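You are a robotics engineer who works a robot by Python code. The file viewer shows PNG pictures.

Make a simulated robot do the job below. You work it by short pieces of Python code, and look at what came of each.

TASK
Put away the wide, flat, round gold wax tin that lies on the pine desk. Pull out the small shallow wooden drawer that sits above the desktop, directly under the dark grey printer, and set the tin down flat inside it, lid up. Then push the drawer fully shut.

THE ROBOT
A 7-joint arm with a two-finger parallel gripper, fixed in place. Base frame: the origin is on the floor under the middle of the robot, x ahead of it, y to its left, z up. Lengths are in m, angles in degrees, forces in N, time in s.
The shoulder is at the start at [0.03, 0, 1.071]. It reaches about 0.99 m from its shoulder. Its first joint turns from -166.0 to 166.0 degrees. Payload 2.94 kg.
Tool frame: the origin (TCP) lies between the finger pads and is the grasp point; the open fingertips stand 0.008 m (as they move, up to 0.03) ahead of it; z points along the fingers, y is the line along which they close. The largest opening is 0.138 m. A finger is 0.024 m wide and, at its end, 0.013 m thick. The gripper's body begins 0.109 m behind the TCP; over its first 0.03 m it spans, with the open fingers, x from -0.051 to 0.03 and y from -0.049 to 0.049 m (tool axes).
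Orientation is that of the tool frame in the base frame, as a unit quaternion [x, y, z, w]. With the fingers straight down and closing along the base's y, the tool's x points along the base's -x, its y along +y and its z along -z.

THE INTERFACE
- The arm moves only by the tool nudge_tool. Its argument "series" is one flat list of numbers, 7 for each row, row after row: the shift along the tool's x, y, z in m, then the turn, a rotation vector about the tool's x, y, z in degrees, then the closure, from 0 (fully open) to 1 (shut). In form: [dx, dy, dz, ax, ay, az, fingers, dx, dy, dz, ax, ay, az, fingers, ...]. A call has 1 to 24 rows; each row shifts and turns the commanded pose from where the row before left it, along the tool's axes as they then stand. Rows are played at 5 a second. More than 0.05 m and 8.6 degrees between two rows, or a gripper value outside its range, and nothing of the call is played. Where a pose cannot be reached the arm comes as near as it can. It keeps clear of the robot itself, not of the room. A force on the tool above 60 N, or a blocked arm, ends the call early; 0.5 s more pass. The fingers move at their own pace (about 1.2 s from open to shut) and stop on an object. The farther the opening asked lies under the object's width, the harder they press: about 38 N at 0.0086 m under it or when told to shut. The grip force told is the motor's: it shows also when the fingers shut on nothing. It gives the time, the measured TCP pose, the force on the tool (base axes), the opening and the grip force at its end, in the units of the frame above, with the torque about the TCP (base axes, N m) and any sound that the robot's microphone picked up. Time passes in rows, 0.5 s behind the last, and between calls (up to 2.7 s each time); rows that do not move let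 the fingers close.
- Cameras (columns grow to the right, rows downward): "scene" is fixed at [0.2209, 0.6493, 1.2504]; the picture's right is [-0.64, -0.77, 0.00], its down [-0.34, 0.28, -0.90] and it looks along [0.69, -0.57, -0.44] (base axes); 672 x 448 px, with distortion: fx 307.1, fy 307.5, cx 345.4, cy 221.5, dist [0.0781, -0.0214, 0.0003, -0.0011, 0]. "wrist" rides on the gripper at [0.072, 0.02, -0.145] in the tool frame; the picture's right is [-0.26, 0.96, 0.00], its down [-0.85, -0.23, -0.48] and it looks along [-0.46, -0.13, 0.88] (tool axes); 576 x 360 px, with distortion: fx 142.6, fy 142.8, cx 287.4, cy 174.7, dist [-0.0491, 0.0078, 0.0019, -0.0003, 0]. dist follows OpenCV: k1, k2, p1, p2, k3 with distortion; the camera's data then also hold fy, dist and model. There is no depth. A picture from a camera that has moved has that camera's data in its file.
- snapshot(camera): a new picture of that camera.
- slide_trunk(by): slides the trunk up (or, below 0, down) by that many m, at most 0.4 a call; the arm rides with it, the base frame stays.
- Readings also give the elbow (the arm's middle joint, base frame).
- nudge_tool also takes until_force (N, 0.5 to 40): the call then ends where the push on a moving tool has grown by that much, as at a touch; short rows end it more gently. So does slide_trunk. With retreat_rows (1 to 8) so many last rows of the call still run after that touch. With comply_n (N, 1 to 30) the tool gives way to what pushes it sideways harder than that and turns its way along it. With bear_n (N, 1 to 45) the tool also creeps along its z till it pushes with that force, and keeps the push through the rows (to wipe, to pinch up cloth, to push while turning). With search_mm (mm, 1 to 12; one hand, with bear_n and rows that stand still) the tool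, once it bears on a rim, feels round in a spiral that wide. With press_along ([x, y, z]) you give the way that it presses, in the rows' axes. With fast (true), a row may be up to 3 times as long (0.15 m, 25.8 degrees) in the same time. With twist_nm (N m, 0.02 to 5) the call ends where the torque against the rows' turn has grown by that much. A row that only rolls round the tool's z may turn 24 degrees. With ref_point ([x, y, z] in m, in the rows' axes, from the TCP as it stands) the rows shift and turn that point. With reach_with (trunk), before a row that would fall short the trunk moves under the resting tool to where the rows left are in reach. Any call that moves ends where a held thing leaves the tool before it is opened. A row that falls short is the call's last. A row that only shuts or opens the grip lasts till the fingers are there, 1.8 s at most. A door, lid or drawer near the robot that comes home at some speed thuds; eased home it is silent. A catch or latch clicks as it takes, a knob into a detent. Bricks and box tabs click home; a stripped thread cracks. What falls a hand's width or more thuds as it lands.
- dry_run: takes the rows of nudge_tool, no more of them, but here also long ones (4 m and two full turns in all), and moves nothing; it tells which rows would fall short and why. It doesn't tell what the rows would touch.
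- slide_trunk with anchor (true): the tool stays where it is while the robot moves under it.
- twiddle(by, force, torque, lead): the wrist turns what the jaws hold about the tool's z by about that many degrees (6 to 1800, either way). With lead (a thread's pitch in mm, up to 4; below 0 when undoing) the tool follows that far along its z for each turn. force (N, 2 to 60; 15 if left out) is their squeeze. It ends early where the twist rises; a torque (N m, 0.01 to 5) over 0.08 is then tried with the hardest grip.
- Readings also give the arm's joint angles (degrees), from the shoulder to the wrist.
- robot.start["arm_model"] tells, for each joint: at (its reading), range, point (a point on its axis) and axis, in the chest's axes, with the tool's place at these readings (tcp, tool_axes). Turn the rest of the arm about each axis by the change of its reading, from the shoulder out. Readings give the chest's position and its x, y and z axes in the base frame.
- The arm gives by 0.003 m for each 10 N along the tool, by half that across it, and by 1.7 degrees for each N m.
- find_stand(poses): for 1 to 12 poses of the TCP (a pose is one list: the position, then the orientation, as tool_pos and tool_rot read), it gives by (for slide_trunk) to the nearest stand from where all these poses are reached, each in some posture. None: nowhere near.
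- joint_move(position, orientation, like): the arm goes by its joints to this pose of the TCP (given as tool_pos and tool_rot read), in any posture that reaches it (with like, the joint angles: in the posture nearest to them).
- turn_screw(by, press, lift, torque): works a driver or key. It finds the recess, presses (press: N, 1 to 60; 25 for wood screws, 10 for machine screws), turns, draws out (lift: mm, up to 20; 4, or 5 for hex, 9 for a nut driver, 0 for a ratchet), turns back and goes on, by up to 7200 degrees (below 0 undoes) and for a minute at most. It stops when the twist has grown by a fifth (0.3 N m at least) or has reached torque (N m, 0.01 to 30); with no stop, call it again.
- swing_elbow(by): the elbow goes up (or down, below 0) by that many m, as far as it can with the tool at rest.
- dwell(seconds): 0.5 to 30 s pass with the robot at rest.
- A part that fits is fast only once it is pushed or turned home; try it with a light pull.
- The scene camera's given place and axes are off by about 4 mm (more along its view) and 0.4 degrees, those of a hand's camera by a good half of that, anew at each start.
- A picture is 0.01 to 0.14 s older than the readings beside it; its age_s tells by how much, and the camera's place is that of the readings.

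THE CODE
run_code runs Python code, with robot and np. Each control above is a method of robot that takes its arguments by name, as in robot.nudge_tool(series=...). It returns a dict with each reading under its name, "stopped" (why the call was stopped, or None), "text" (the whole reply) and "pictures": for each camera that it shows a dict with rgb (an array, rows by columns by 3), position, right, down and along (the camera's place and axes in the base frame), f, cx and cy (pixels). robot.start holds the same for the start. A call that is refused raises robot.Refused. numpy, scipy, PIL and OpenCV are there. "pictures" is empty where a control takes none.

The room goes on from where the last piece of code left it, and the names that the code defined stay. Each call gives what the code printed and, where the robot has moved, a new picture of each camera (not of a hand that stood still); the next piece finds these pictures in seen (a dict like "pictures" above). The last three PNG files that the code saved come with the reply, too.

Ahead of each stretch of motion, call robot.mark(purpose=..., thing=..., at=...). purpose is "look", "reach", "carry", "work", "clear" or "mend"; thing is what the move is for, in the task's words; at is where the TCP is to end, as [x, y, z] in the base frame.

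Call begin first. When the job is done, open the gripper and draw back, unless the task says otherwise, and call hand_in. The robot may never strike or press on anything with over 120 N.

Request:
begin()

```text
The code runs in /workdir/runs/start0.
time_s: 0.0
tool_pos: [0.3186, 0.3534, 0.9022]
tool_rot: [-0.001, 1.0, 0.0, 0.0]
ft_force: [0.4, 0.2, -0.3]
torque: [0.01, 0.02, 0.03]
finger_gap: 0.138
grasp_force: 0.0
joint angles: [-48.2, 23.7, 3.3, 109.0, -1.8, 47.3, 52.4]
elbow: [0.145, 0.1324, 1.3865]
trunk travel left (down, up): [-0.291, 0.163]
chest position: [-0.0002, -0.0005, 1.0707]
chest axes: [[1.0, -0.0004, 0.0], [0.0004, 1.0, 0.0], [0.0, 0.0, 1.0]]
at 0 s; pictures: scene, wrist
```

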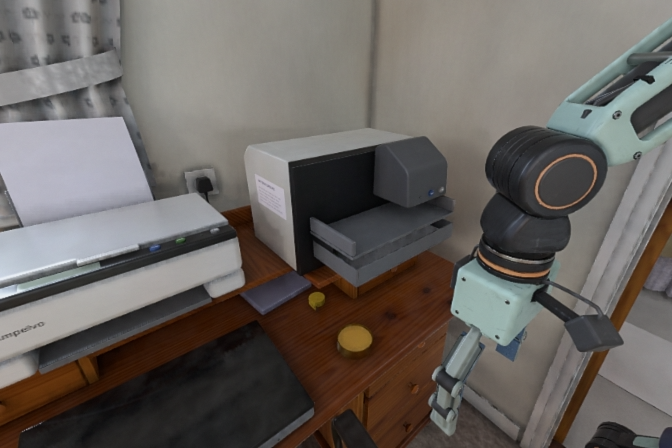

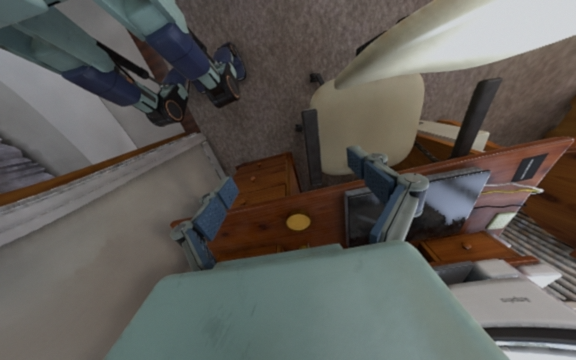

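```python
from PIL import Image
import cv2
s=robot.start
print({k:v for k,v in s.items() if k!='pictures'})
for k,p in s['pictures'].items():
    print(k,{a:b for a,b in p.items() if a!='rgb'})
def crop(p,box,sc,name):
    im=Image.fromarray(p['rgb']).crop(box)
    im=im.resize((im.width*sc,im.height*sc),Image.LANCZOS); im.save(name)
P0=s['pictures']
crop(P0['scene'],(230,180,470,400),5,'a.png')
crop(P0['wrist'],(150,100,576,330),3,'b.png')
crop(P0['scene'],(0,0,672,448),2,'c.png')
```

```text
{'stopped': None, 'text': 'time_s: 0.0\ntool_pos: [0.3186, 0.3534, 0.9022]\ntool_rot: [-0.001, 1.0, 0.0, 0.0]\nft_force: [0.4, 0.2, -0.3]\ntorque: [0.01, 0.02, 0.03]\nfinger_gap: 0.138\ngrasp_force: 0.0\njoint angles: [-48.2, 23.7, 3.3, 109.0, -1.8, 47.3, 52.4]\nelbow: [0.145, 0.1324, 1.3865]\ntrunk travel left (down, up): [-0.291, 0.163]\nchest position: [-0.0002, -0.0005, 1.0707]\nchest axes: [[1.0, -0.0004, 0.0], [0.0004, 1.0, 0.0], [0.0, 0.0, 1.0]]', 'time_s': 0.0, 'tool_pos': [0.3186, 0.3534, 0.9022], 'tool_rot': [-0.001, 1.0, 0.0, 0.0], 'ft_force': [0.4, 0.2, -0.3], 'torque': [0.01, 0.02, 0.03], 'finger_gap': 0.138, 'grasp_force': 0.0, 'joint angles': [-48.2, 23.7, 3.3, 109.0, -1.8, 47.3, 52.4], 'elbow': [0.145, 0.1324, 1.3865], 'trunk travel left (down, up)': [-0.291, 0.163], 'chest position': [-0.0002, -0.0005, 1.0707], 'chest axes': [[1.0, -0.0004, 0.0], [0.0004, 1.0, 0.0], [0.0, 0.0, 1.0]], 'arm_model': {'at': [-48.16, 23.67, 3.29, 109.03, -1.79, 47.35, 52.41], 'range': [[-164.0, 164.0], [-84.0, 118.0], [-147.0, 147.0], [2.0, 147.0], [-164.0, 164.0], [-115.0, 115.0], [-172.0, 172.0]], 'point': [[0.03, 0.0, -0.14], [0.03, 0.0, 0.0], [0.0589, 0.0323, 0.0989], [0.1458, 0.1323, 0.316], [0.2111, 0.2152, 0.2652], [0.3179, 0.3539, 0.104], [0.3179, 0.3539, 0.034]], 'axis': [[0.0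, 0.0, -1.0], [-0.745, 0.667, 0.0], [0.2678, 0.2991, 0.9159], [-0.7788, 0.6268, 0.023], [0.4488, 0.5826, -0.6776], [-0.7922, 0.6103, 0.0], [-0.0001, -0.0001, -1.0]], 'slides': [False, False, False, False, False, False, False], 'tcp': [0.3179, 0.3539, -0.168], 'tool_axes': [[-1.0, 0.0004, 0.0001], [0.0004, 1.0, -0.0001], [-0.0001, -0.0001, -1.0]]}}
scene {'position': array([0.2209, 0.6493, 1.2504]), 'right': array([-0.6386, -0.7695,  0.    ]), 'down': array([-0.339 ,  0.2813, -0.8977]), 'along': array([ 0.6908, -0.5733, -0.4405]), 'f': 307.1, 'cx': 345.4, 'cy': 221.5, 'fy': 307.5, 'dist': array([ 0.0781, -0.0214,  0.0003, -0.0011,  0.    ]), 'model': 'radial', 'age_s': 0.104}
wrist {'position': array([0.2478, 0.3732, 1.0492]), 'right': array([ 2.625e-01,  9.649e-01, -6.000e-04]), 'down': array([ 0.8489, -0.2306,  0.4756]), 'along': array([ 0.4587, -0.1253, -0.8797]), 'f': 142.6, 'cx': 287.4, 'cy': 174.7, 'fy': 142.8, 'dist': array([-0.0491,  0.0078,  0.0019, -0.0003,  0.    ]), 'model': 'radial', 'age_s': 0.104}
at 0 s; pictures: a.png, b.png, c.png
```

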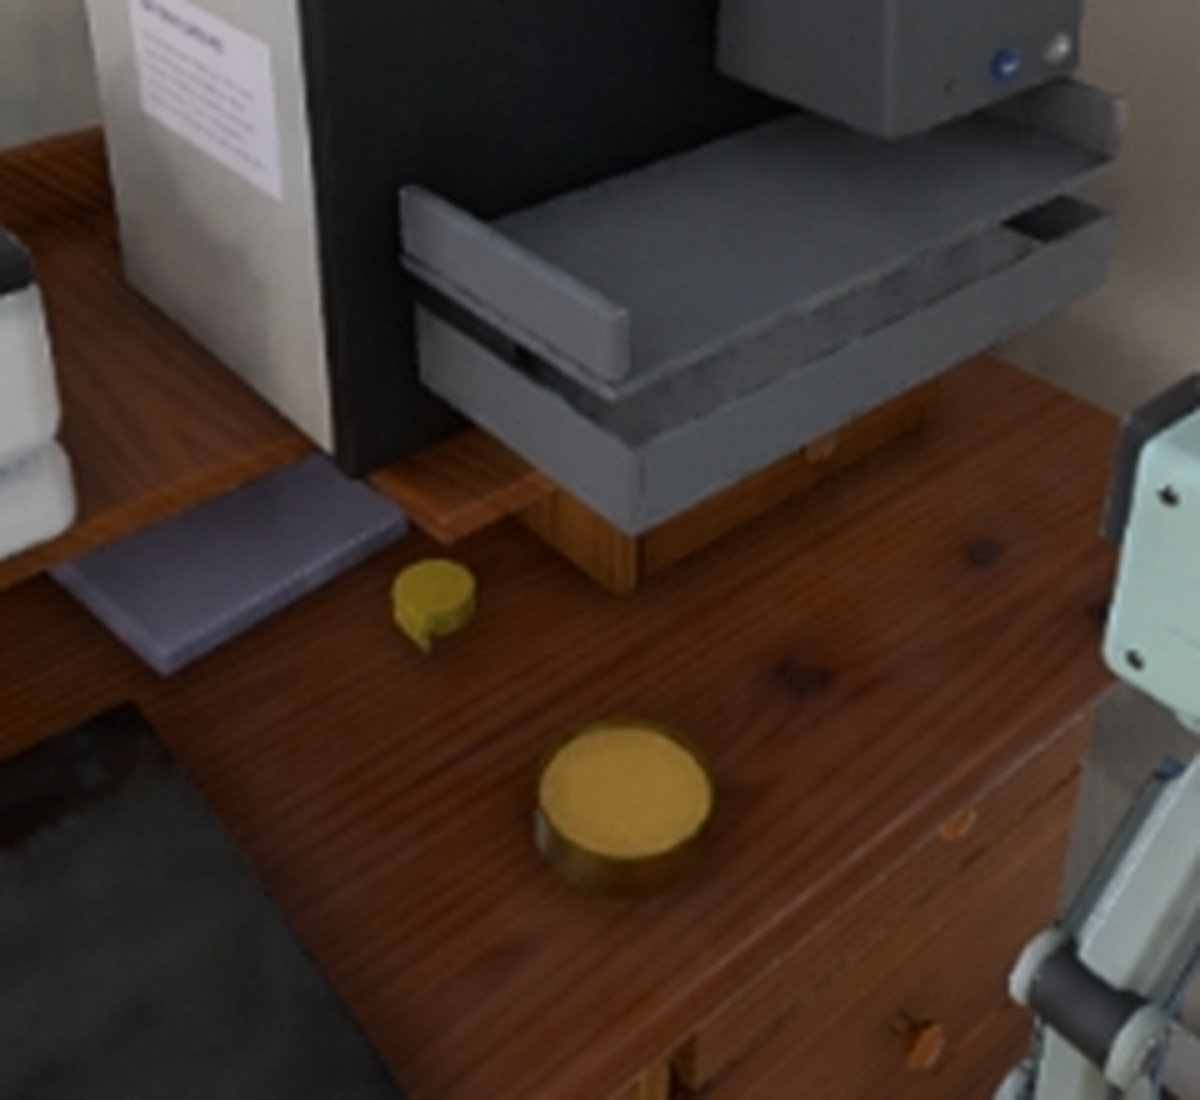

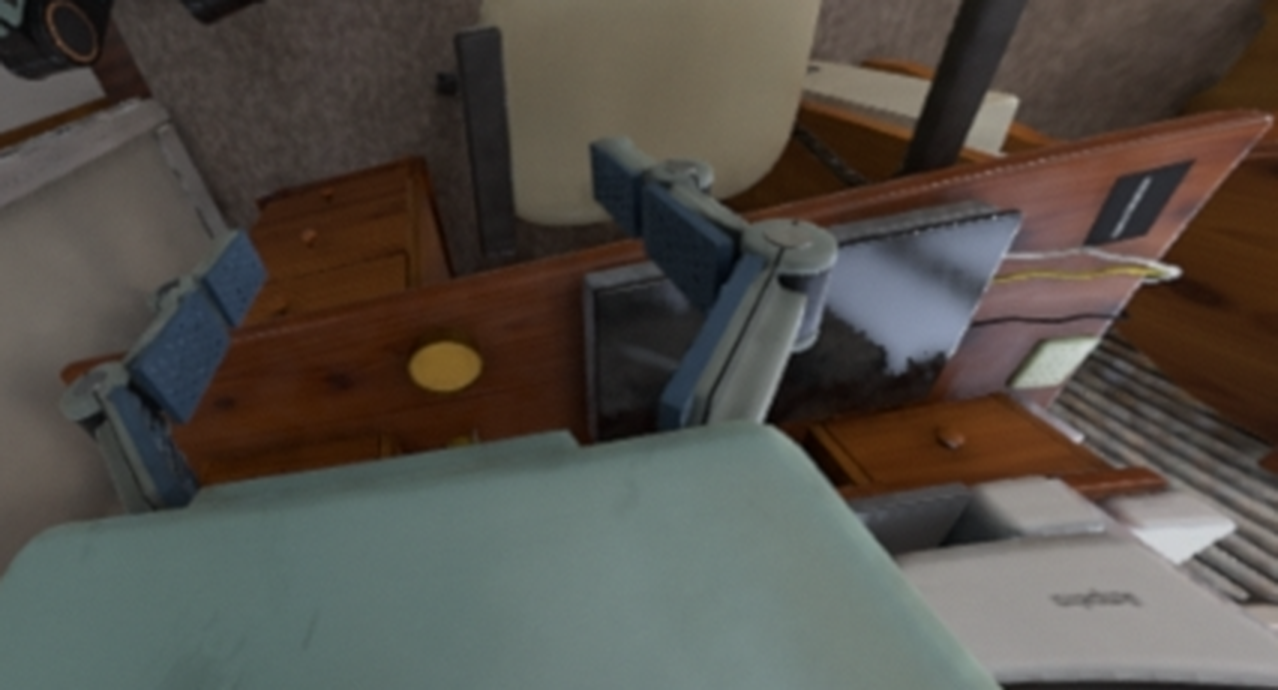

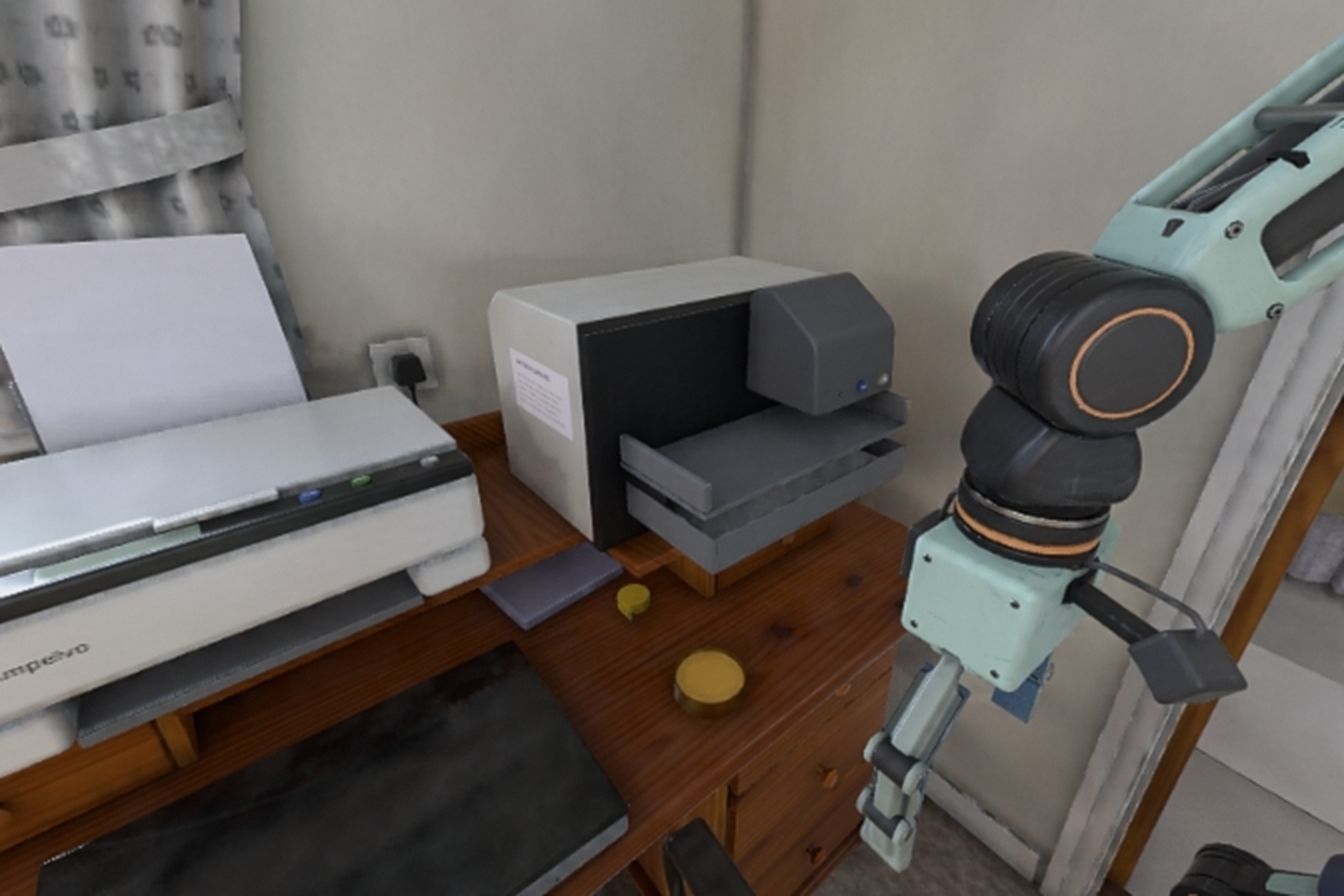

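```python
from scipy.spatial.transform import Rotation as Rot
np.set_printoptions(precision=4,suppress=True)
def K(p): return np.array([[p['f'],0,p['cx']],[0,p['fy'],p['cy']],[0,0,1.]])
def Rc(p): return np.array([p['right'],p['down'],p['along']]).T
def undist(p,uv):
    x=(uv[0]-p['cx'])/p['f']; y=(uv[1]-p['cy'])/p['fy']
    k1,k2,p1,p2,k3=p['dist']; x0,y0=x,y
    for i in range(200):
        r2=x*x+y*y; c=1+k1*r2+k2*r2*r2+k3*r2**3
        x=(x0-(2*p1*x*y+p2*(r2+2*x*x)))/c; y=(y0-(p1*(r2+2*y*y)+2*p2*x*y))/c
    return x,y
def ray(p,uv):
    x,y=undist(p,uv); d=Rc(p)@np.array([x,y,1.]); return np.array(p['position']),d/np.linalg.norm(d)
def proj(p,X):
    X=np.atleast_2d(X); c=(X-p['position'])@Rc(p)
    x=c[:,0]/c[:,2]; y=c[:,1]/c[:,2]; k1,k2,p1,p2,k3=p['dist']; r2=x*x+y*y; cc=1+k1*r2+k2*r2*r2+k3*r2**3
    return np.c_[(x*cc+2*p1*x*y+p2*(r2+2*x*x))*p['f']+p['cx'],(y*cc+p1*(r2+2*y*y)+2*p2*x*y)*p['fy']+p['cy']]
def onplane(p,uv,ax,val):
    o,d=ray(p,uv); return o+d*(val-o[ax])/d[ax]
def tri(*obs):
    A=np.zeros((3,3));b=np.zeros(3);rs=[]
    for p,uv in obs:
        o,d=ray(p,uv);M=np.eye(3)-np.outer(d,d);A+=M;b+=M@o;rs.append((o,M))
    X=np.linalg.solve(A,b); return X,[round(float(np.linalg.norm(M@(X-o))),4) for o,M in rs]
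S=P0['scene'];W=P0['wrist']
def gcrop(p,box,sc,name,step=10,gain=1.0,gamma=1.0):
    from PIL import ImageDraw
    a=p['rgb'] if isinstance(p,dict) else p
    a=np.clip(((a/255.)**gamma)*gain*255,0,255).astype(np.uint8)
    im=Image.fromarray(a).crop(box); im=im.resize((im.width*sc,im.height*sc),Image.BICUBIC)
    d=ImageDraw.Draw(im)
    for u in range((box[0]//step+1)*step,box[2],step):
        x=(u-box[0]+0.5)*sc; d.line([(x,0),(x,8)],fill=(0,255,0)); d.text((x-8,10),str(u),fill=(0,255,0))
        for v in range((box[1]//step+1)*step,box[3],step):
            y=(v-box[1]+0.5)*sc; d.ellipse([x-1,y-1,x+1,y+1],fill=(0,255,255))
    for v in range((box[1]//step+1)*step,box[3],step):
        y=(v-box[1]+0.5)*sc; d.line([(0,y),(8,y)],fill=(0,255,0)); d.text((10,y-5),str(v),fill=(0,255,0))
    im.save(name)
print('tin',tri((S,(354.6,337.8)),(W,(298.1,221.6))))
print('laptop corner',tri((S,(313,407)),(W,(345.5,191.5))))
# more snapshots for averaging
ims=[robot.snapshot(camera='scene')['pictures']['scene']['rgb'].astype(float) for i in range(6)]
Savg=np.mean(ims,0)
ims=[robot.snapshot(camera='wrist')['pictures']['wrist']['rgb'].astype(float) for i in range(6)]
Wavg=np.mean(ims,0)
gcrop(Savg,(290,230,460,370),8,'a.png',gamma=0.7)
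gcrop(Wavg,(160,140,380,270),6,'b.png',gamma=0.7)
gcrop(Wavg,(380,130,576,290),6,'c.png',gamma=0.7)
```

```text
tin (array([0.5922, 0.3147, 0.7211]), [0.0002, 0.0002])
laptop corner (array([0.5218, 0.4707, 0.718 ]), [0.0048, 0.0048])
at 0 s; pictures: a.png, b.png, c.png
```

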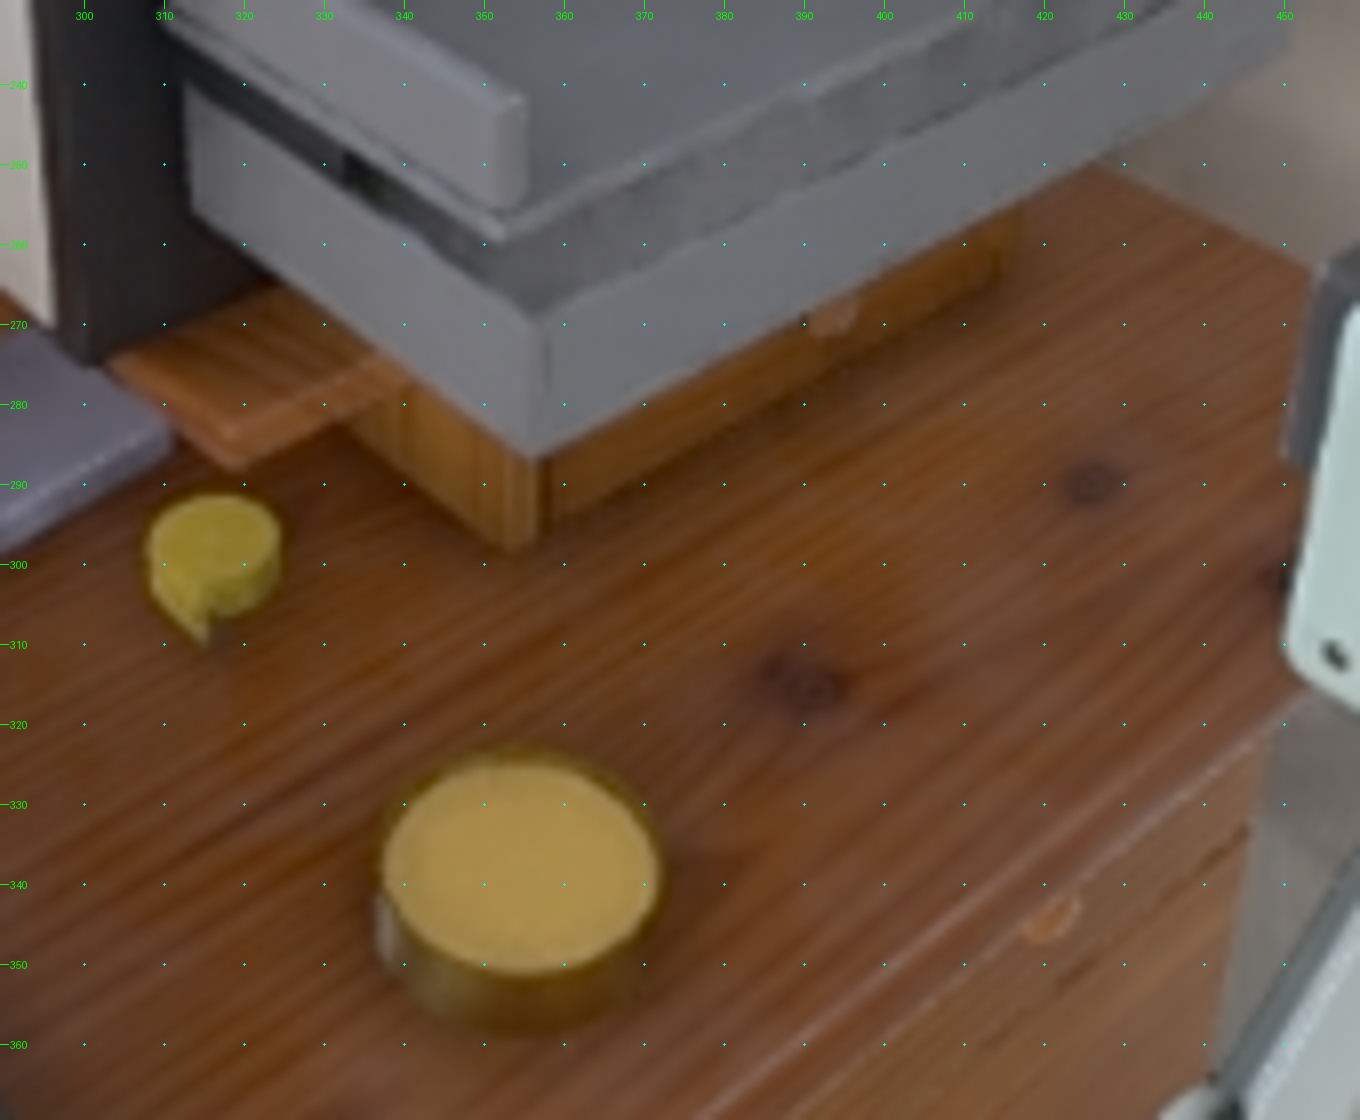

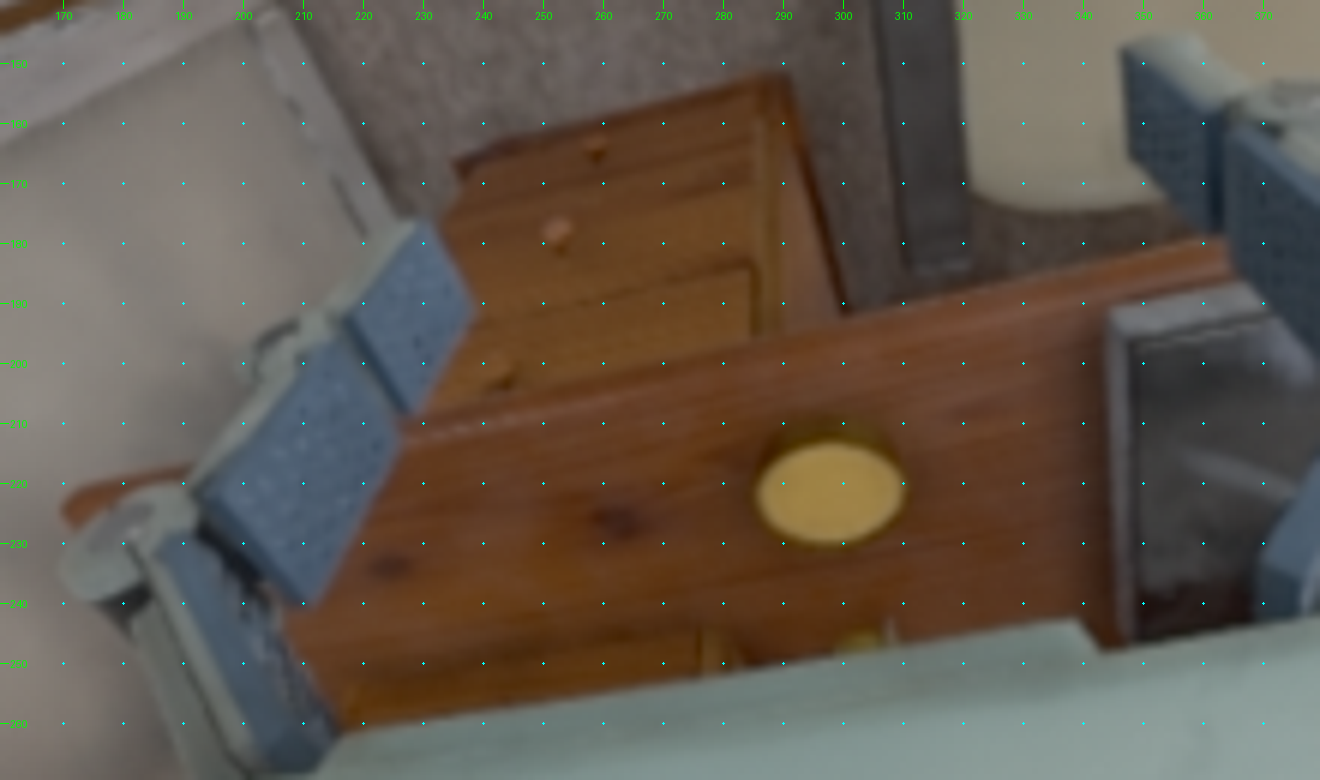

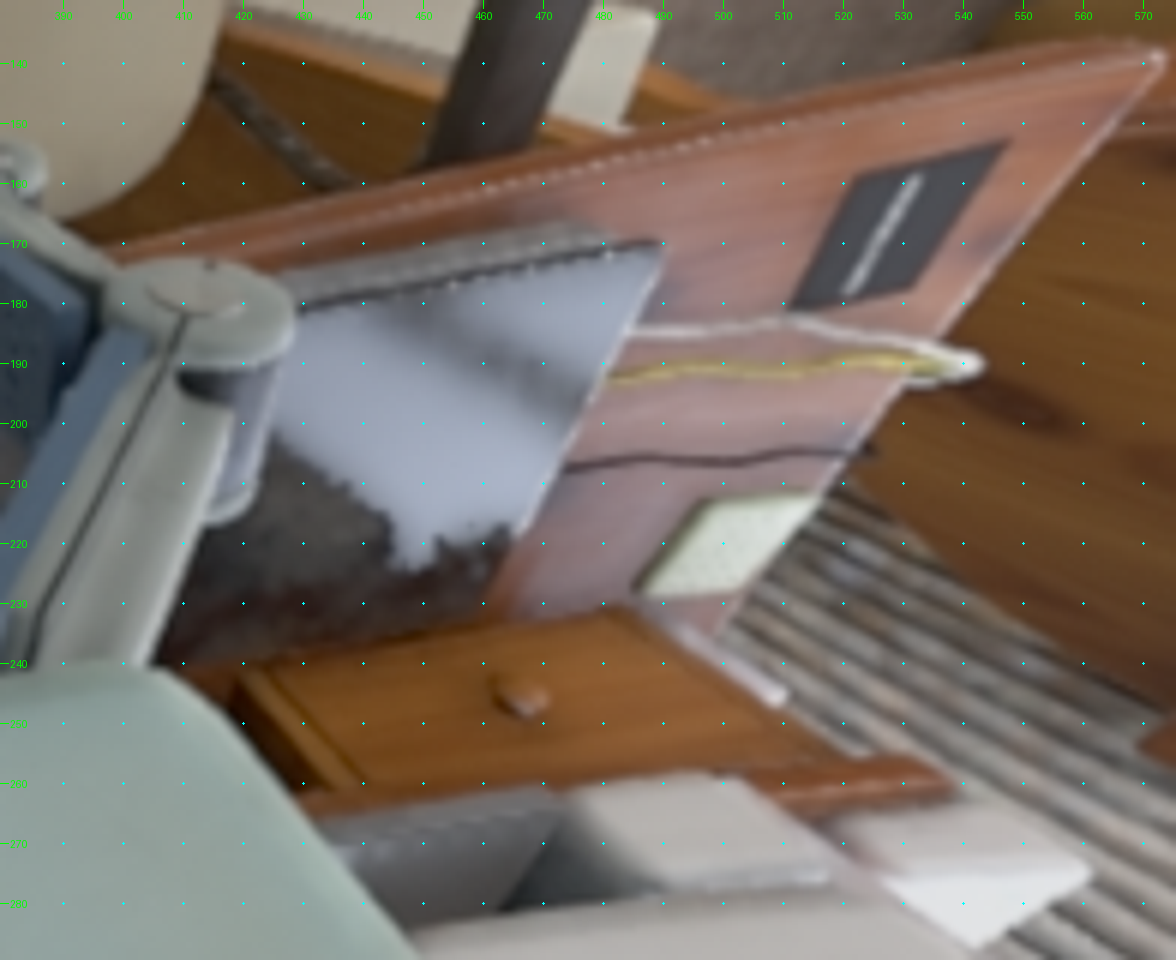

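```python
print('knot1',tri((S,(390,315.3)),(W,(262.3,226))))
print('knot2',tri((S,(426,289.7)),(W,(224.3,233.7))))
print('drawer post',tri((S,(355.5,298)),(W,(278,244))))
print('knob low1',tri((S,(421.3,344.3)),(W,(242.5,200.5))))
print('knob low2',tri((S,(415,388.5)),(W,(252.3,178))))
for zd in (0.69,0.70):
  print(zd)
  for n,uv in dict(postL=(353,298.5),postL2=(356.5,297.3),postR=(417,264),side=(333,283.5),edgeA=(378,368),edgeB=(452,318),deskR1=(426,250),deskR2=(453,263),tape=(316,303),knobray=(393.5,269)).items():
    print(n,onplane(S,uv,2,zd))
  for n,uv in dict(e1=(230,212),e2=(330,190),e3=(480,157),e4=(572,139),e0=(171,225),dl1=(420,242),dl2=(483,231),dr1=(276,244),dr2=(220,254)).items():
    print(n,onplane(W,uv,2,zd))
for uv in [(337.3,338),(371.7,338.5),(354,325),(355,351)]:
    print(onplane(S,uv,2,0.721))
```

```text
knot1 (array([0.6064, 0.1838, 0.6966]), [0.0004, 0.0004])
knot2 (array([0.6129, 0.0292, 0.6935]), [0.0009, 0.0009])
drawer post (array([0.7052, 0.212 , 0.7033]), [0.0006, 0.0006])
knob low1 (array([0.5699, 0.0856, 0.5643]), [0.0016, 0.0016])
knob low2 (array([0.566 , 0.0907, 0.3868]), [0.0027, 0.0027])
0.69
postL [0.7192 0.2087 0.69  ]
postL2 [0.7168 0.1981 0.69  ]
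postR [ 0.7138 -0.0594  0.69  ]
side [0.8061 0.2108 0.69  ]
edgeA [0.5237 0.3095 0.69  ]
edgeB [0.5077 0.0642 0.69  ]
deskR1 [ 0.7487 -0.1522  0.69  ]
deskR2 [ 0.6447 -0.1535  0.69  ]
tape [0.7691 0.2965 0.69  ]
knobray [0.7428 0.0197 0.69  ]
e1 [0.5219 0.0978 0.69  ]
e2 [0.5203 0.4337 0.69  ]
e3 [0.5225 0.8703 0.69  ]
e4 [0.5259 1.0809 0.69  ]
e0 [ 0.5249 -0.1475  0.69  ]
dl1 [0.8769 0.7635 0.69  ]
dl2 [0.8826 1.0086 0.69  ]
dr1 [0.7216 0.1977 0.69  ]
dr2 [ 0.7268 -0.0524  0.69  ]
0.7
postL [0.7103 0.2165 0.7   ]
postL2 [0.7079 0.2061 0.7   ]
postR [ 0.705  -0.0468  0.7   ]
side [0.7957 0.2186 0.7   ]
edgeA [0.5183 0.3156 0.7   ]
edgeB [0.5026 0.0746 0.7   ]
deskR1 [ 0.7393 -0.1379  0.7   ]
deskR2 [ 0.6371 -0.1392  0.7   ]
tape [0.7594 0.3028 0.7   ]
knobray [0.7335 0.0309 0.7   ]
e1 [0.5143 0.1055 0.7   ]
e2 [0.5127 0.432  0.7   ]
e3 [0.5148 0.8565 0.7   ]
e4 [0.5181 1.0612 0.7   ]
e0 [ 0.5172 -0.133   0.7   ]
dl1 [0.8594 0.7526 0.7   ]
dl2 [0.8649 0.9909 0.7   ]
dr1 [0.7084 0.2026 0.7   ]
dr2 [ 0.7135 -0.0405  0.7   ]
[0.6163 0.3441 0.721 ]
[0.5672 0.2869 0.721 ]
[0.6214 0.291  0.721 ]
[0.5658 0.3368 0.721 ]
at 0 s; pictures: none, as the robot has not moved
```

```python
gcrop(Savg,(220,110,470,330),5,'a.png',gamma=0.7)
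for z in (0.78,0.79,0.80,0.81):
    print(z,'shelfcorner',onplane(S,(318.5,283.5),2,z),'shelf f2',onplane(S,(337,274),2,z),'shelf side',onplane(S,(303,274),2,z),'printer corner',onplane(S,(300,275),2,z),onplane(S,(324,265),2,z), onplane(S,(255,236),2,z))
for z in (0.80,0.82,0.83,0.84,0.85,0.86):
    print(z,'tray back',onplane(S,(313.5,256),2,z),'tray FL',onplane(S,(357,286.7),2,z),'tray FR',onplane(S,(451,235),2,z))
print('knob',[onplane(S,(393.5,268.7),1,y) for y in (0.07,0.08,0.09)])
print('left knob',onplane(W,(467,245.5),1,0.878),onplane(W,(467,245.5),0,0.85), tri((W,(467,245.5)),(S,(1,408))))
print('left shelf',onplane(W,(510,256),0,0.868),onplane(W,(438,261),0,0.868))
```

```text
0.78 shelfcorner [0.735  0.3085 0.78  ] shelf f2 [0.7366 0.2494 0.78  ] shelf side [0.7927 0.3164 0.78  ] printer corner [0.7939 0.3246 0.78  ] [0.7909 0.2511 0.78  ] [1.0608 0.3224 0.78  ]
0.79 shelfcorner [0.7241 0.3158 0.79  ] shelf f2 [0.7256 0.2579 0.79  ] shelf side [0.7805 0.3235 0.79  ] printer corner [0.7818 0.3315 0.79  ] [0.7788 0.2596 0.79  ] [1.0429 0.3293 0.79  ]
0.8 shelfcorner [0.7131 0.323  0.8   ] shelf f2 [0.7146 0.2664 0.8   ] shelf side [0.7684 0.3306 0.8   ] printer corner [0.7696 0.3384 0.8   ] [0.7667 0.2681 0.8   ] [1.0251 0.3363 0.8   ]
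0.81 shelfcorner [0.7022 0.3302 0.81  ] shelf f2 [0.7037 0.2749 0.81  ] shelf side [0.7562 0.3377 0.81  ] printer corner [0.7574 0.3453 0.81  ] [0.7546 0.2765 0.81  ] [1.0072 0.3432 0.81  ]
0.8 tray back [0.8195 0.2646 0.8   ] tray FL [0.6463 0.2613 0.8   ] tray FR [ 0.6512 -0.1242  0.8   ]
0.82 tray back [0.7929 0.2817 0.82  ] tray FL [0.6274 0.2785 0.82  ] tray FR [ 0.6321 -0.0899  0.82  ]
0.83 tray back [0.7796 0.2902 0.83  ] tray FL [0.6179 0.2871 0.83  ] tray FR [ 0.6225 -0.0727  0.83  ]
0.84 tray back [0.7664 0.2988 0.84  ] tray FL [0.6085 0.2957 0.84  ] tray FR [ 0.613  -0.0555  0.84  ]
0.85 tray back [0.7531 0.3073 0.85  ] tray FL [0.599  0.3044 0.85  ] tray FR [ 0.6034 -0.0384  0.85  ]
0.86 tray back [0.7398 0.3159 0.86  ] tray FL [0.5896 0.313  0.86  ] tray FR [ 0.5939 -0.0212  0.86  ]
knob [array([0.7012, 0.07  , 0.7358]), array([0.6929, 0.08  , 0.7447]), array([0.6846, 0.09  , 0.7535])]
left knob [0.8501 0.878  0.7485] [0.85   0.8779 0.7486] (array([0.8161, 0.8491, 0.7659]), [0.0005, 0.0005])
left shelf [0.868  0.9695 0.7911] [0.868  0.7612 0.7731]
at 0 s; pictures: a.png
```

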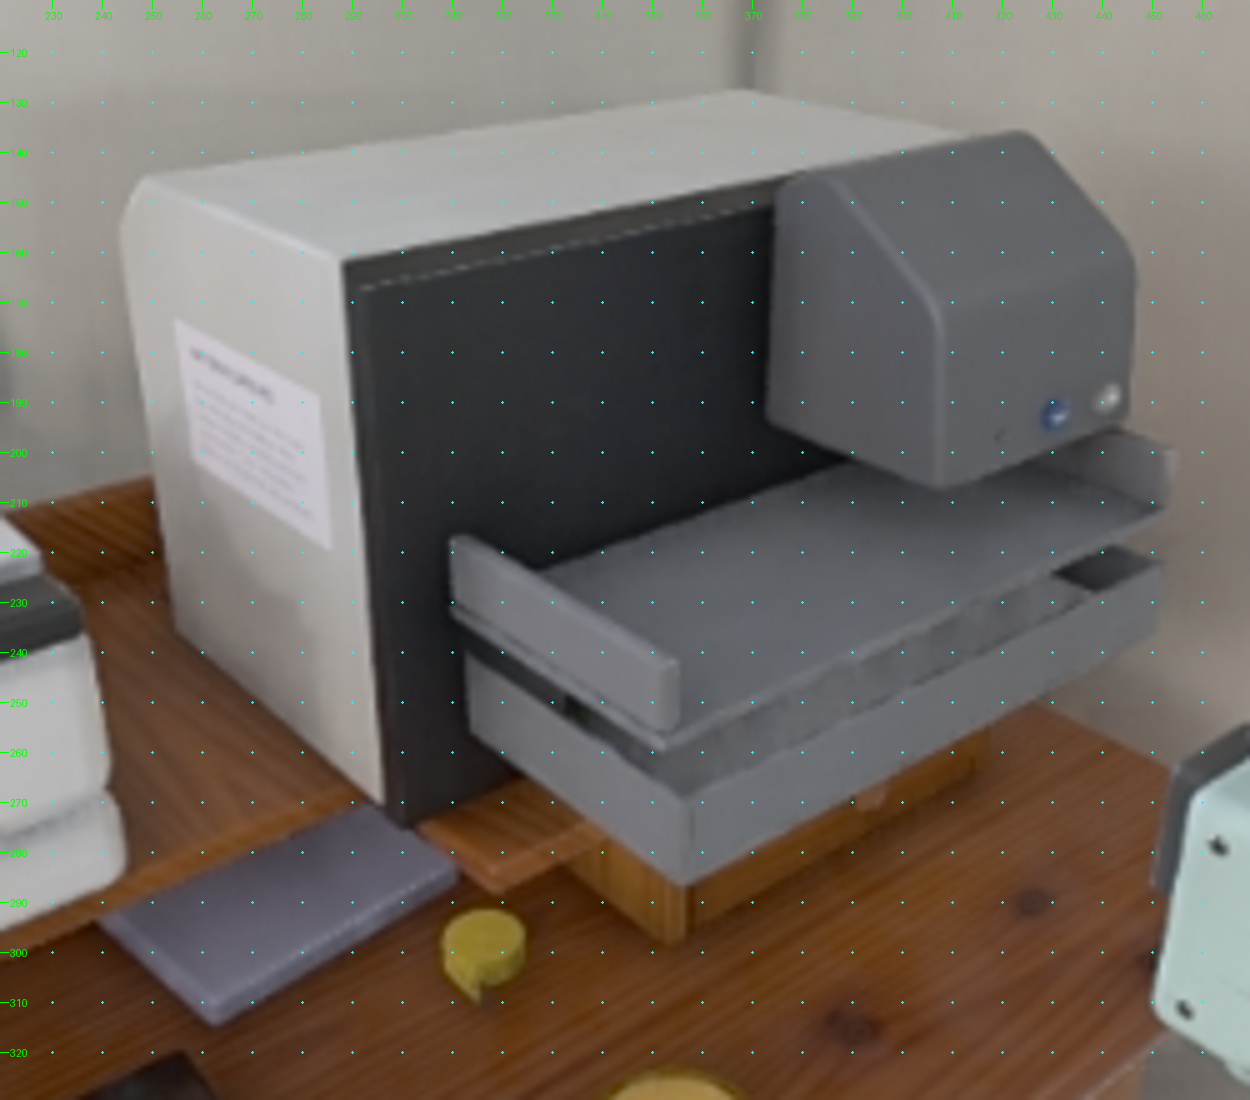

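```python
from scipy.spatial.transform import Slerp
from PIL import ImageDraw
def Rtilt(down_deg,yaw=0):
    a=np.radians(down_deg); z=np.array([np.cos(a),0,-np.sin(a)]); y=np.array([0,1.,0]); x=np.cross(y,z)
    return Rot.from_euler('z',yaw,degrees=True)*Rot.from_matrix(np.c_[x,y,z])
def rows_from(p0,R0,poses):
    out=[];p=np.array(p0,float);R=R0
    for q,Q,g in poses:
        out+=list(R.inv().apply(np.array(q)-p))+list((R.inv()*Q).as_rotvec(degrees=True))+[float(g)]
        p=np.array(q,float);R=Q
    return [float(v) for v in out]
def ease(t): return t*t*(3-2*t)
def seg(p0,R0,g0,p1,R1,g1,n,e=ease):
    sl=Slerp([0,1],Rot.concatenate([R0,R1]))
    return [(np.array(p0)+(np.array(p1)-np.array(p0))*e(i/n),sl(min(1,e(i/n))),g0+(g1-g0)*e(i/n)) for i in range(1,n+1)]
def pose(r): return np.array(r['tool_pos']),Rot.from_quat(r['tool_rot'])
last=robot.start
p0,R0=pose(last)
def boxedges(lo,hi):
    c=np.array([[x,y,z] for x in (lo[0],hi[0]) for y in (lo[1],hi[1]) for z in (lo[2],hi[2])])
    return [(c[i],c[j]) for i in range(8) for j in range(i+1,8) if bin(i^j).count('1')==1]
def overlay(p,box,sc,edges,name,img=None,gamma=0.75):
    a=p['rgb'] if img is None else img
    a=np.clip(((a/255.)**gamma)*255,0,255).astype(np.uint8)
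    im=Image.fromarray(a).crop(box); im=im.resize((im.width*sc,im.height*sc),Image.BICUBIC); d=ImageDraw.Draw(im)
    for A,B in edges:
        uv=proj(p,np.linspace(A,B,12)); d.line([((u-box[0]+.5)*sc,(v-box[1]+.5)*sc) for u,v in uv],fill=(255,0,0),width=1)
    im.save(name)
E=[(p0+R0.apply(a),p0+R0.apply(b)) for a,b in boxedges((-0.051,-0.049,-0.139),(0.03,0.049,-0.109))]
E+=[(W['position']+Rc(W)@a,W['position']+Rc(W)@b) for a,b in boxedges((-0.021,-0.021,-0.023),(0.021,0.021,0))]
E+=[(p0,p0+R0.apply([0,0,-0.272])),(p0+R0.apply([0,-0.069,0]),p0+R0.apply([0,0.069,0]))]
overlay(S,(410,110,660,448),4,E,'a.png',Savg)
Rk=Rtilt(20)
r=robot.dry_run(series=rows_from(p0,R0,[((0.54,0.08,0.79),Rk,0.6),((0.68,0.08,0.75),Rk,0.6),((0.45,0.08,0.75),Rk,0.6),((0.40,0.08,0.77),Rk,0.6),((0.50,0.315,0.82),Rtilt(55),0.2),((0.59,0.315,0.72),Rtilt(55),0.2)]))
print(r['text'])
```

```text
would fall short: row 4, 5 (row 4: joint 4 at its end (1 is at the shoulder); short by 0.027 m and 0.0 degrees; another posture of the arm reaches the last pose; with reach_with the robot looks for a place from which the rows are in reach)
at 0 s; pictures: scene, wrist, a.png
```

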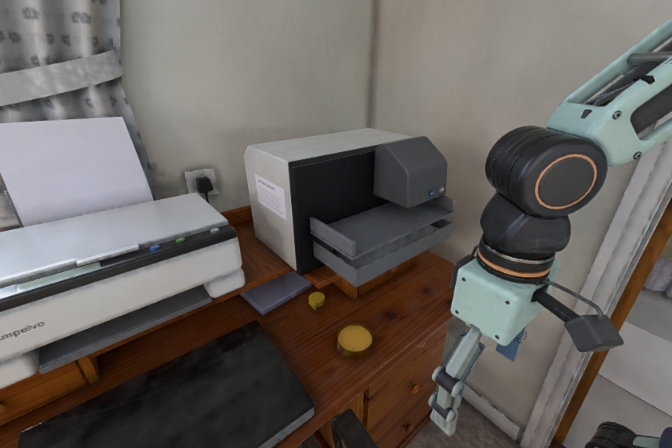

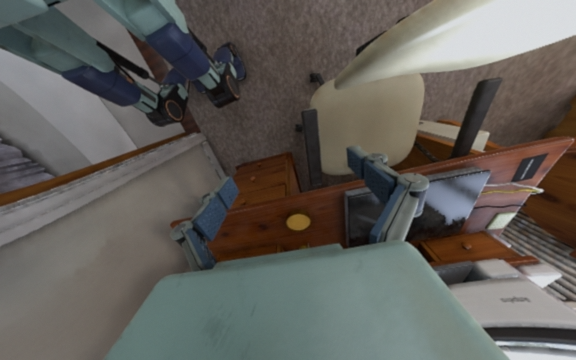

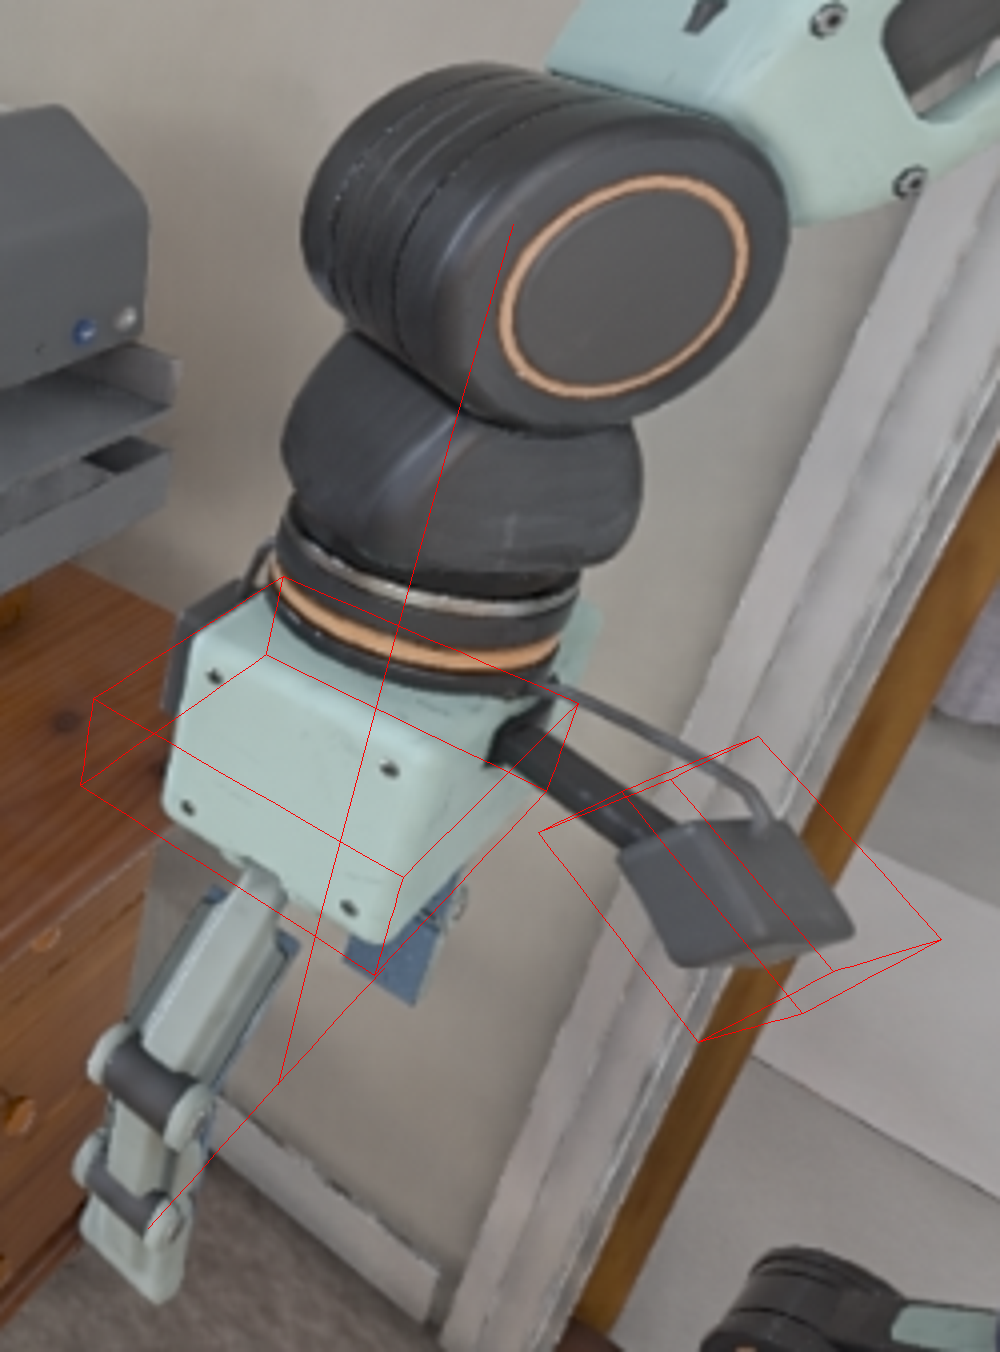

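```python
def dr(poses,frm=None):
    a,b=pose(frm or last)
    r=robot.dry_run(series=rows_from(a,b,poses)); print(r['text']); return r
base=[((0.54,0.08,0.79),Rk,0.6),((0.68,0.08,0.75),Rk,0.6)]
for xe in (0.48,0.46,0.44,0.42):
    print(xe); dr(base+[((xe,0.08,0.75),Rk,0.6),((xe-0.025,0.08,0.765),Rtilt(22),0.6),((xe-0.03,0.10,0.83),Rtilt(45),0.6),((0.50,0.315,0.84),Rtilt(58),0.2),((0.59,0.315,0.72),Rtilt(58),0.2)])
print(robot.find_stand(poses=[list(p)+list(R.as_quat()) for p,R in [((0.68,0.08,0.75),Rk),((0.41,0.08,0.765),Rk),((0.41,0.1,0.83),Rtilt(45)),((0.59,0.315,0.72),Rtilt(58)),((0.55,0.08,0.84),Rtilt(58))]])['text'])
```

```text
0.48
would fall short: row 5, 6 (row 5: joint 4 at its end (1 is at the shoulder); short by 0.064 m and 21.0 degrees; another posture of the arm reaches the last pose; with reach_with the robot looks for a place from which the rows are in reach)
0.46
would fall short: row 4, 5, 6 (row 4: the arm would meet the robot's body; short by 0.016 m and 1.0 degrees; another posture of the arm reaches the last pose; with reach_with the robot looks for a place from which the rows are in reach)
0.44
would fall short: row 4, 5, 6 (row 4: joint 4 at its end (1 is at the shoulder); short by 0.018 m and 1.0 degrees; another posture of the arm reaches the last pose; with reach_with the robot looks for a place from which the rows are in reach)
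0.42
would fall short: row 4, 5, 6 (row 4: joint 4 at its end (1 is at the shoulder); short by 0.026 m and 2.0 degrees; another posture of the arm reaches the last pose; with reach_with the robot looks for a place from which the rows are in reach)
by: None
at 0 s; pictures: scene, wrist
```

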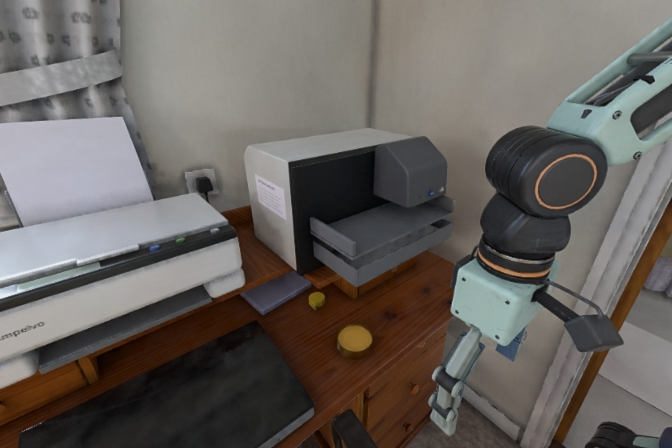

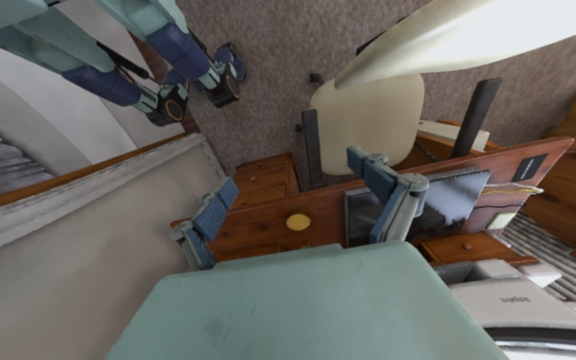

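```python
AM=robot.start['arm_model']
def fk(q):
    T=np.eye(4); pts=[]
    for i in range(7):
        ax=np.array(AM['axis'][i]); ax/=np.linalg.norm(ax); pt=np.array(AM['point'][i])
        pts.append((T@np.r_[pt,1])[:3])
        R=Rot.from_rotvec(ax*np.radians(q[i]-AM['at'][i])).as_matrix()
        M=np.eye(4);M[:3,:3]=R;M[:3,3]=pt-R@pt;T=T@M
    return (T@np.r_[AM['tcp'],1])[:3],T[:3,:3]@np.array(AM['tool_axes']).T,np.array(pts)
q=list(AM['at']);q[3]=147
_,_,pts=fk(q);print('min wrist dist',np.linalg.norm(pts[5]-pts[1]))
def fs(L): return robot.find_stand(poses=[list(map(float,p))+list(map(float,R.as_quat())) for p,R in L])['text']
for x in (0.46,0.44,0.42,0.40):
    print(x,[ (yaw,fs([((x,0.08,0.755),Rtilt(20,yaw))])) for yaw in (0,-10,-20)])
for xe in (0.48,0.46,0.44):
    print(xe); dr(base+[((xe,0.08,0.75),Rk,0.6),((xe-0.012,0.08,0.785),Rtilt(20,-5),0.6),((xe-0.012,0.11,0.83),Rtilt(22,-15),0.6),((0.47,0.25,0.84),Rtilt(40,-10),0.2),((0.50,0.315,0.84),Rtilt(58),0.2),((0.59,0.315,0.72),Rtilt(58),0.2)])
```

```text
min wrist dist 0.26741171298123473
0.46 [(0, 'by: 0.0'), (-10, 'by: 0.0'), (-20, 'by: 0.0')]
0.44 [(0, 'by: 0.0'), (-10, 'by: 0.0'), (-20, 'by: 0.0')]
0.42 [(0, 'by: 0.0'), (-10, 'by: 0.0'), (-20, 'by: 0.0')]
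0.4 [(0, 'by: 0.1'), (-10, 'by: 0.0'), (-20, 'by: 0.0')]
0.48
every row is in reach
0.46
every row is in reach
0.44
would fall short: row 4, 5 (row 4: joint 4 at its end (1 is at the shoulder); short by 0.019 m and 2.0 degrees; another posture of the arm reaches the last pose; with reach_with the robot looks for a place from which the rows are in reach)
at 0 s; pictures: scene, wrist
```

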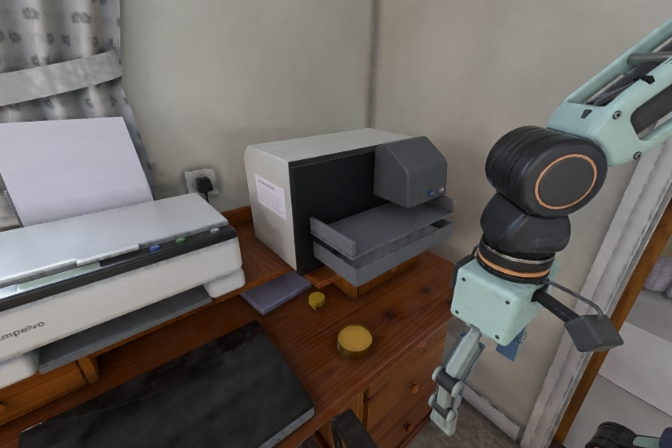

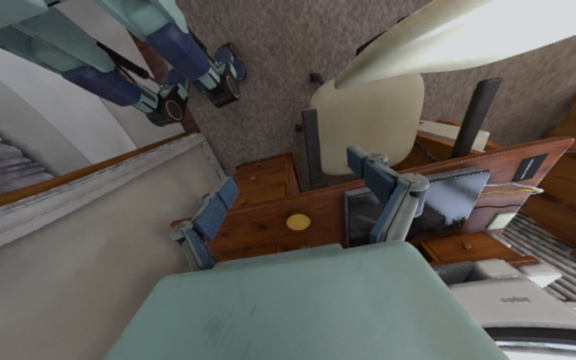

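```python
def go(poses,**kw):
    global last
    a,b=pose(last)
    r=robot.nudge_tool(series=rows_from(a,b,poses),**kw); last=r; print(r['text']); return r
robot.mark(purpose='reach',thing='knob of the small shallow wooden drawer',at=[0.68,0.08,0.75])
r=go(seg(p0,R0,0,(0.56,0.08,0.775),Rk,0.62,16))
P1=r['pictures']
```

```text
time_s: 3.7
tool_pos: [0.5566, 0.0803, 0.7757]
tool_rot: [-0.001, 0.82, -0.001, 0.572]
ft_force: [-0.1, -0.3, 0.1]
torque: [0.0, 0.05, 0.01]
finger_gap: 0.0533
grasp_force: 0.1
joint angles: [-83.7, 101.8, -56.4, 132.6, 18.0, -54.2, 85.6]
elbow: [0.0942, 0.3436, 0.9776]
joints allow a turn about the tool's z of: [260.0, -40.0]
trunk travel left (down, up): [-0.291, 0.163]
chest position: [0.0001, -0.0008, 1.0708]
chest axes: [[1.0, 0.0, 0.0], [0.0, 1.0, -0.0001], [0.0, 0.0001, 1.0]]
at 4 s; pictures: scene, wrist
```

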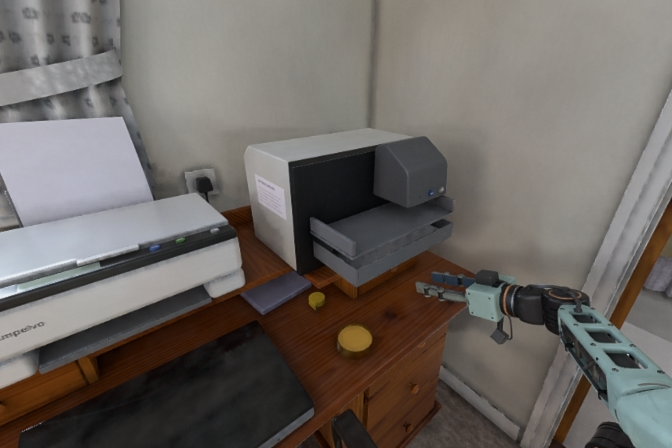

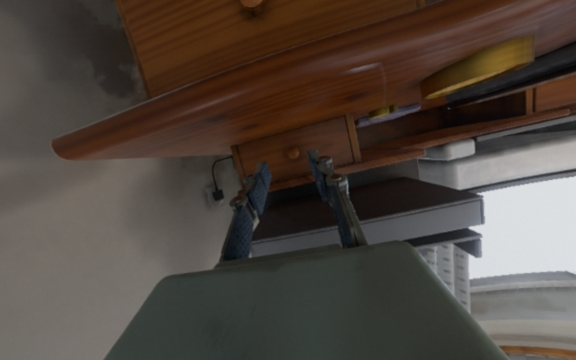

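```python
def avg(cam,n=6):
    rs=[robot.snapshot(camera=cam) for i in range(n)]
    p=dict(rs[-1]['pictures'][cam]); p['rgb']=np.mean([r['pictures'][cam]['rgb'].astype(float) for r in rs],0); return p,rs[-1]
W1,rr=avg('wrist');S1,_=avg('scene')
print(rr['text'],W1['position'],P1['wrist']['position'])
gcrop(W1,(220,100,380,210),8,'a.png',gamma=0.6)
gcrop(W1,(340,20,560,270),5,'b.png',gamma=0.6)
gcrop(S1,(380,240,560,360),7,'c.png',gamma=0.7)
```

```text
Traceback (most recent call last):
  File "code9", line 6, in <module>
    print(rr['text'],W1['position'],P1['wrist']['position'])
                                    ~~^^^^^^^^^
KeyError: 'wrist'
at 4 s; pictures: none, as the robot has not moved
```

```python
print(rr['text'],W1['position'],seen['wrist']['position'])
gcrop(W1,(220,100,380,210),8,'a.png',gamma=0.6)
gcrop(W1,(340,20,560,270),5,'b.png',gamma=0.6)
gcrop(S1,(380,240,560,360),7,'c.png',gamma=0.7)
a,b=pose(last);print(b.inv().apply(W1['position']-a), R0.inv().apply(W['position']-p0))
```

```text
taken [0.3979 0.1001 0.7588] [0.3979 0.1001 0.7588]
[ 0.0706  0.0199 -0.1431] [ 0.0708  0.0199 -0.147 ]
at 4 s; pictures: a.png, b.png, c.png
```

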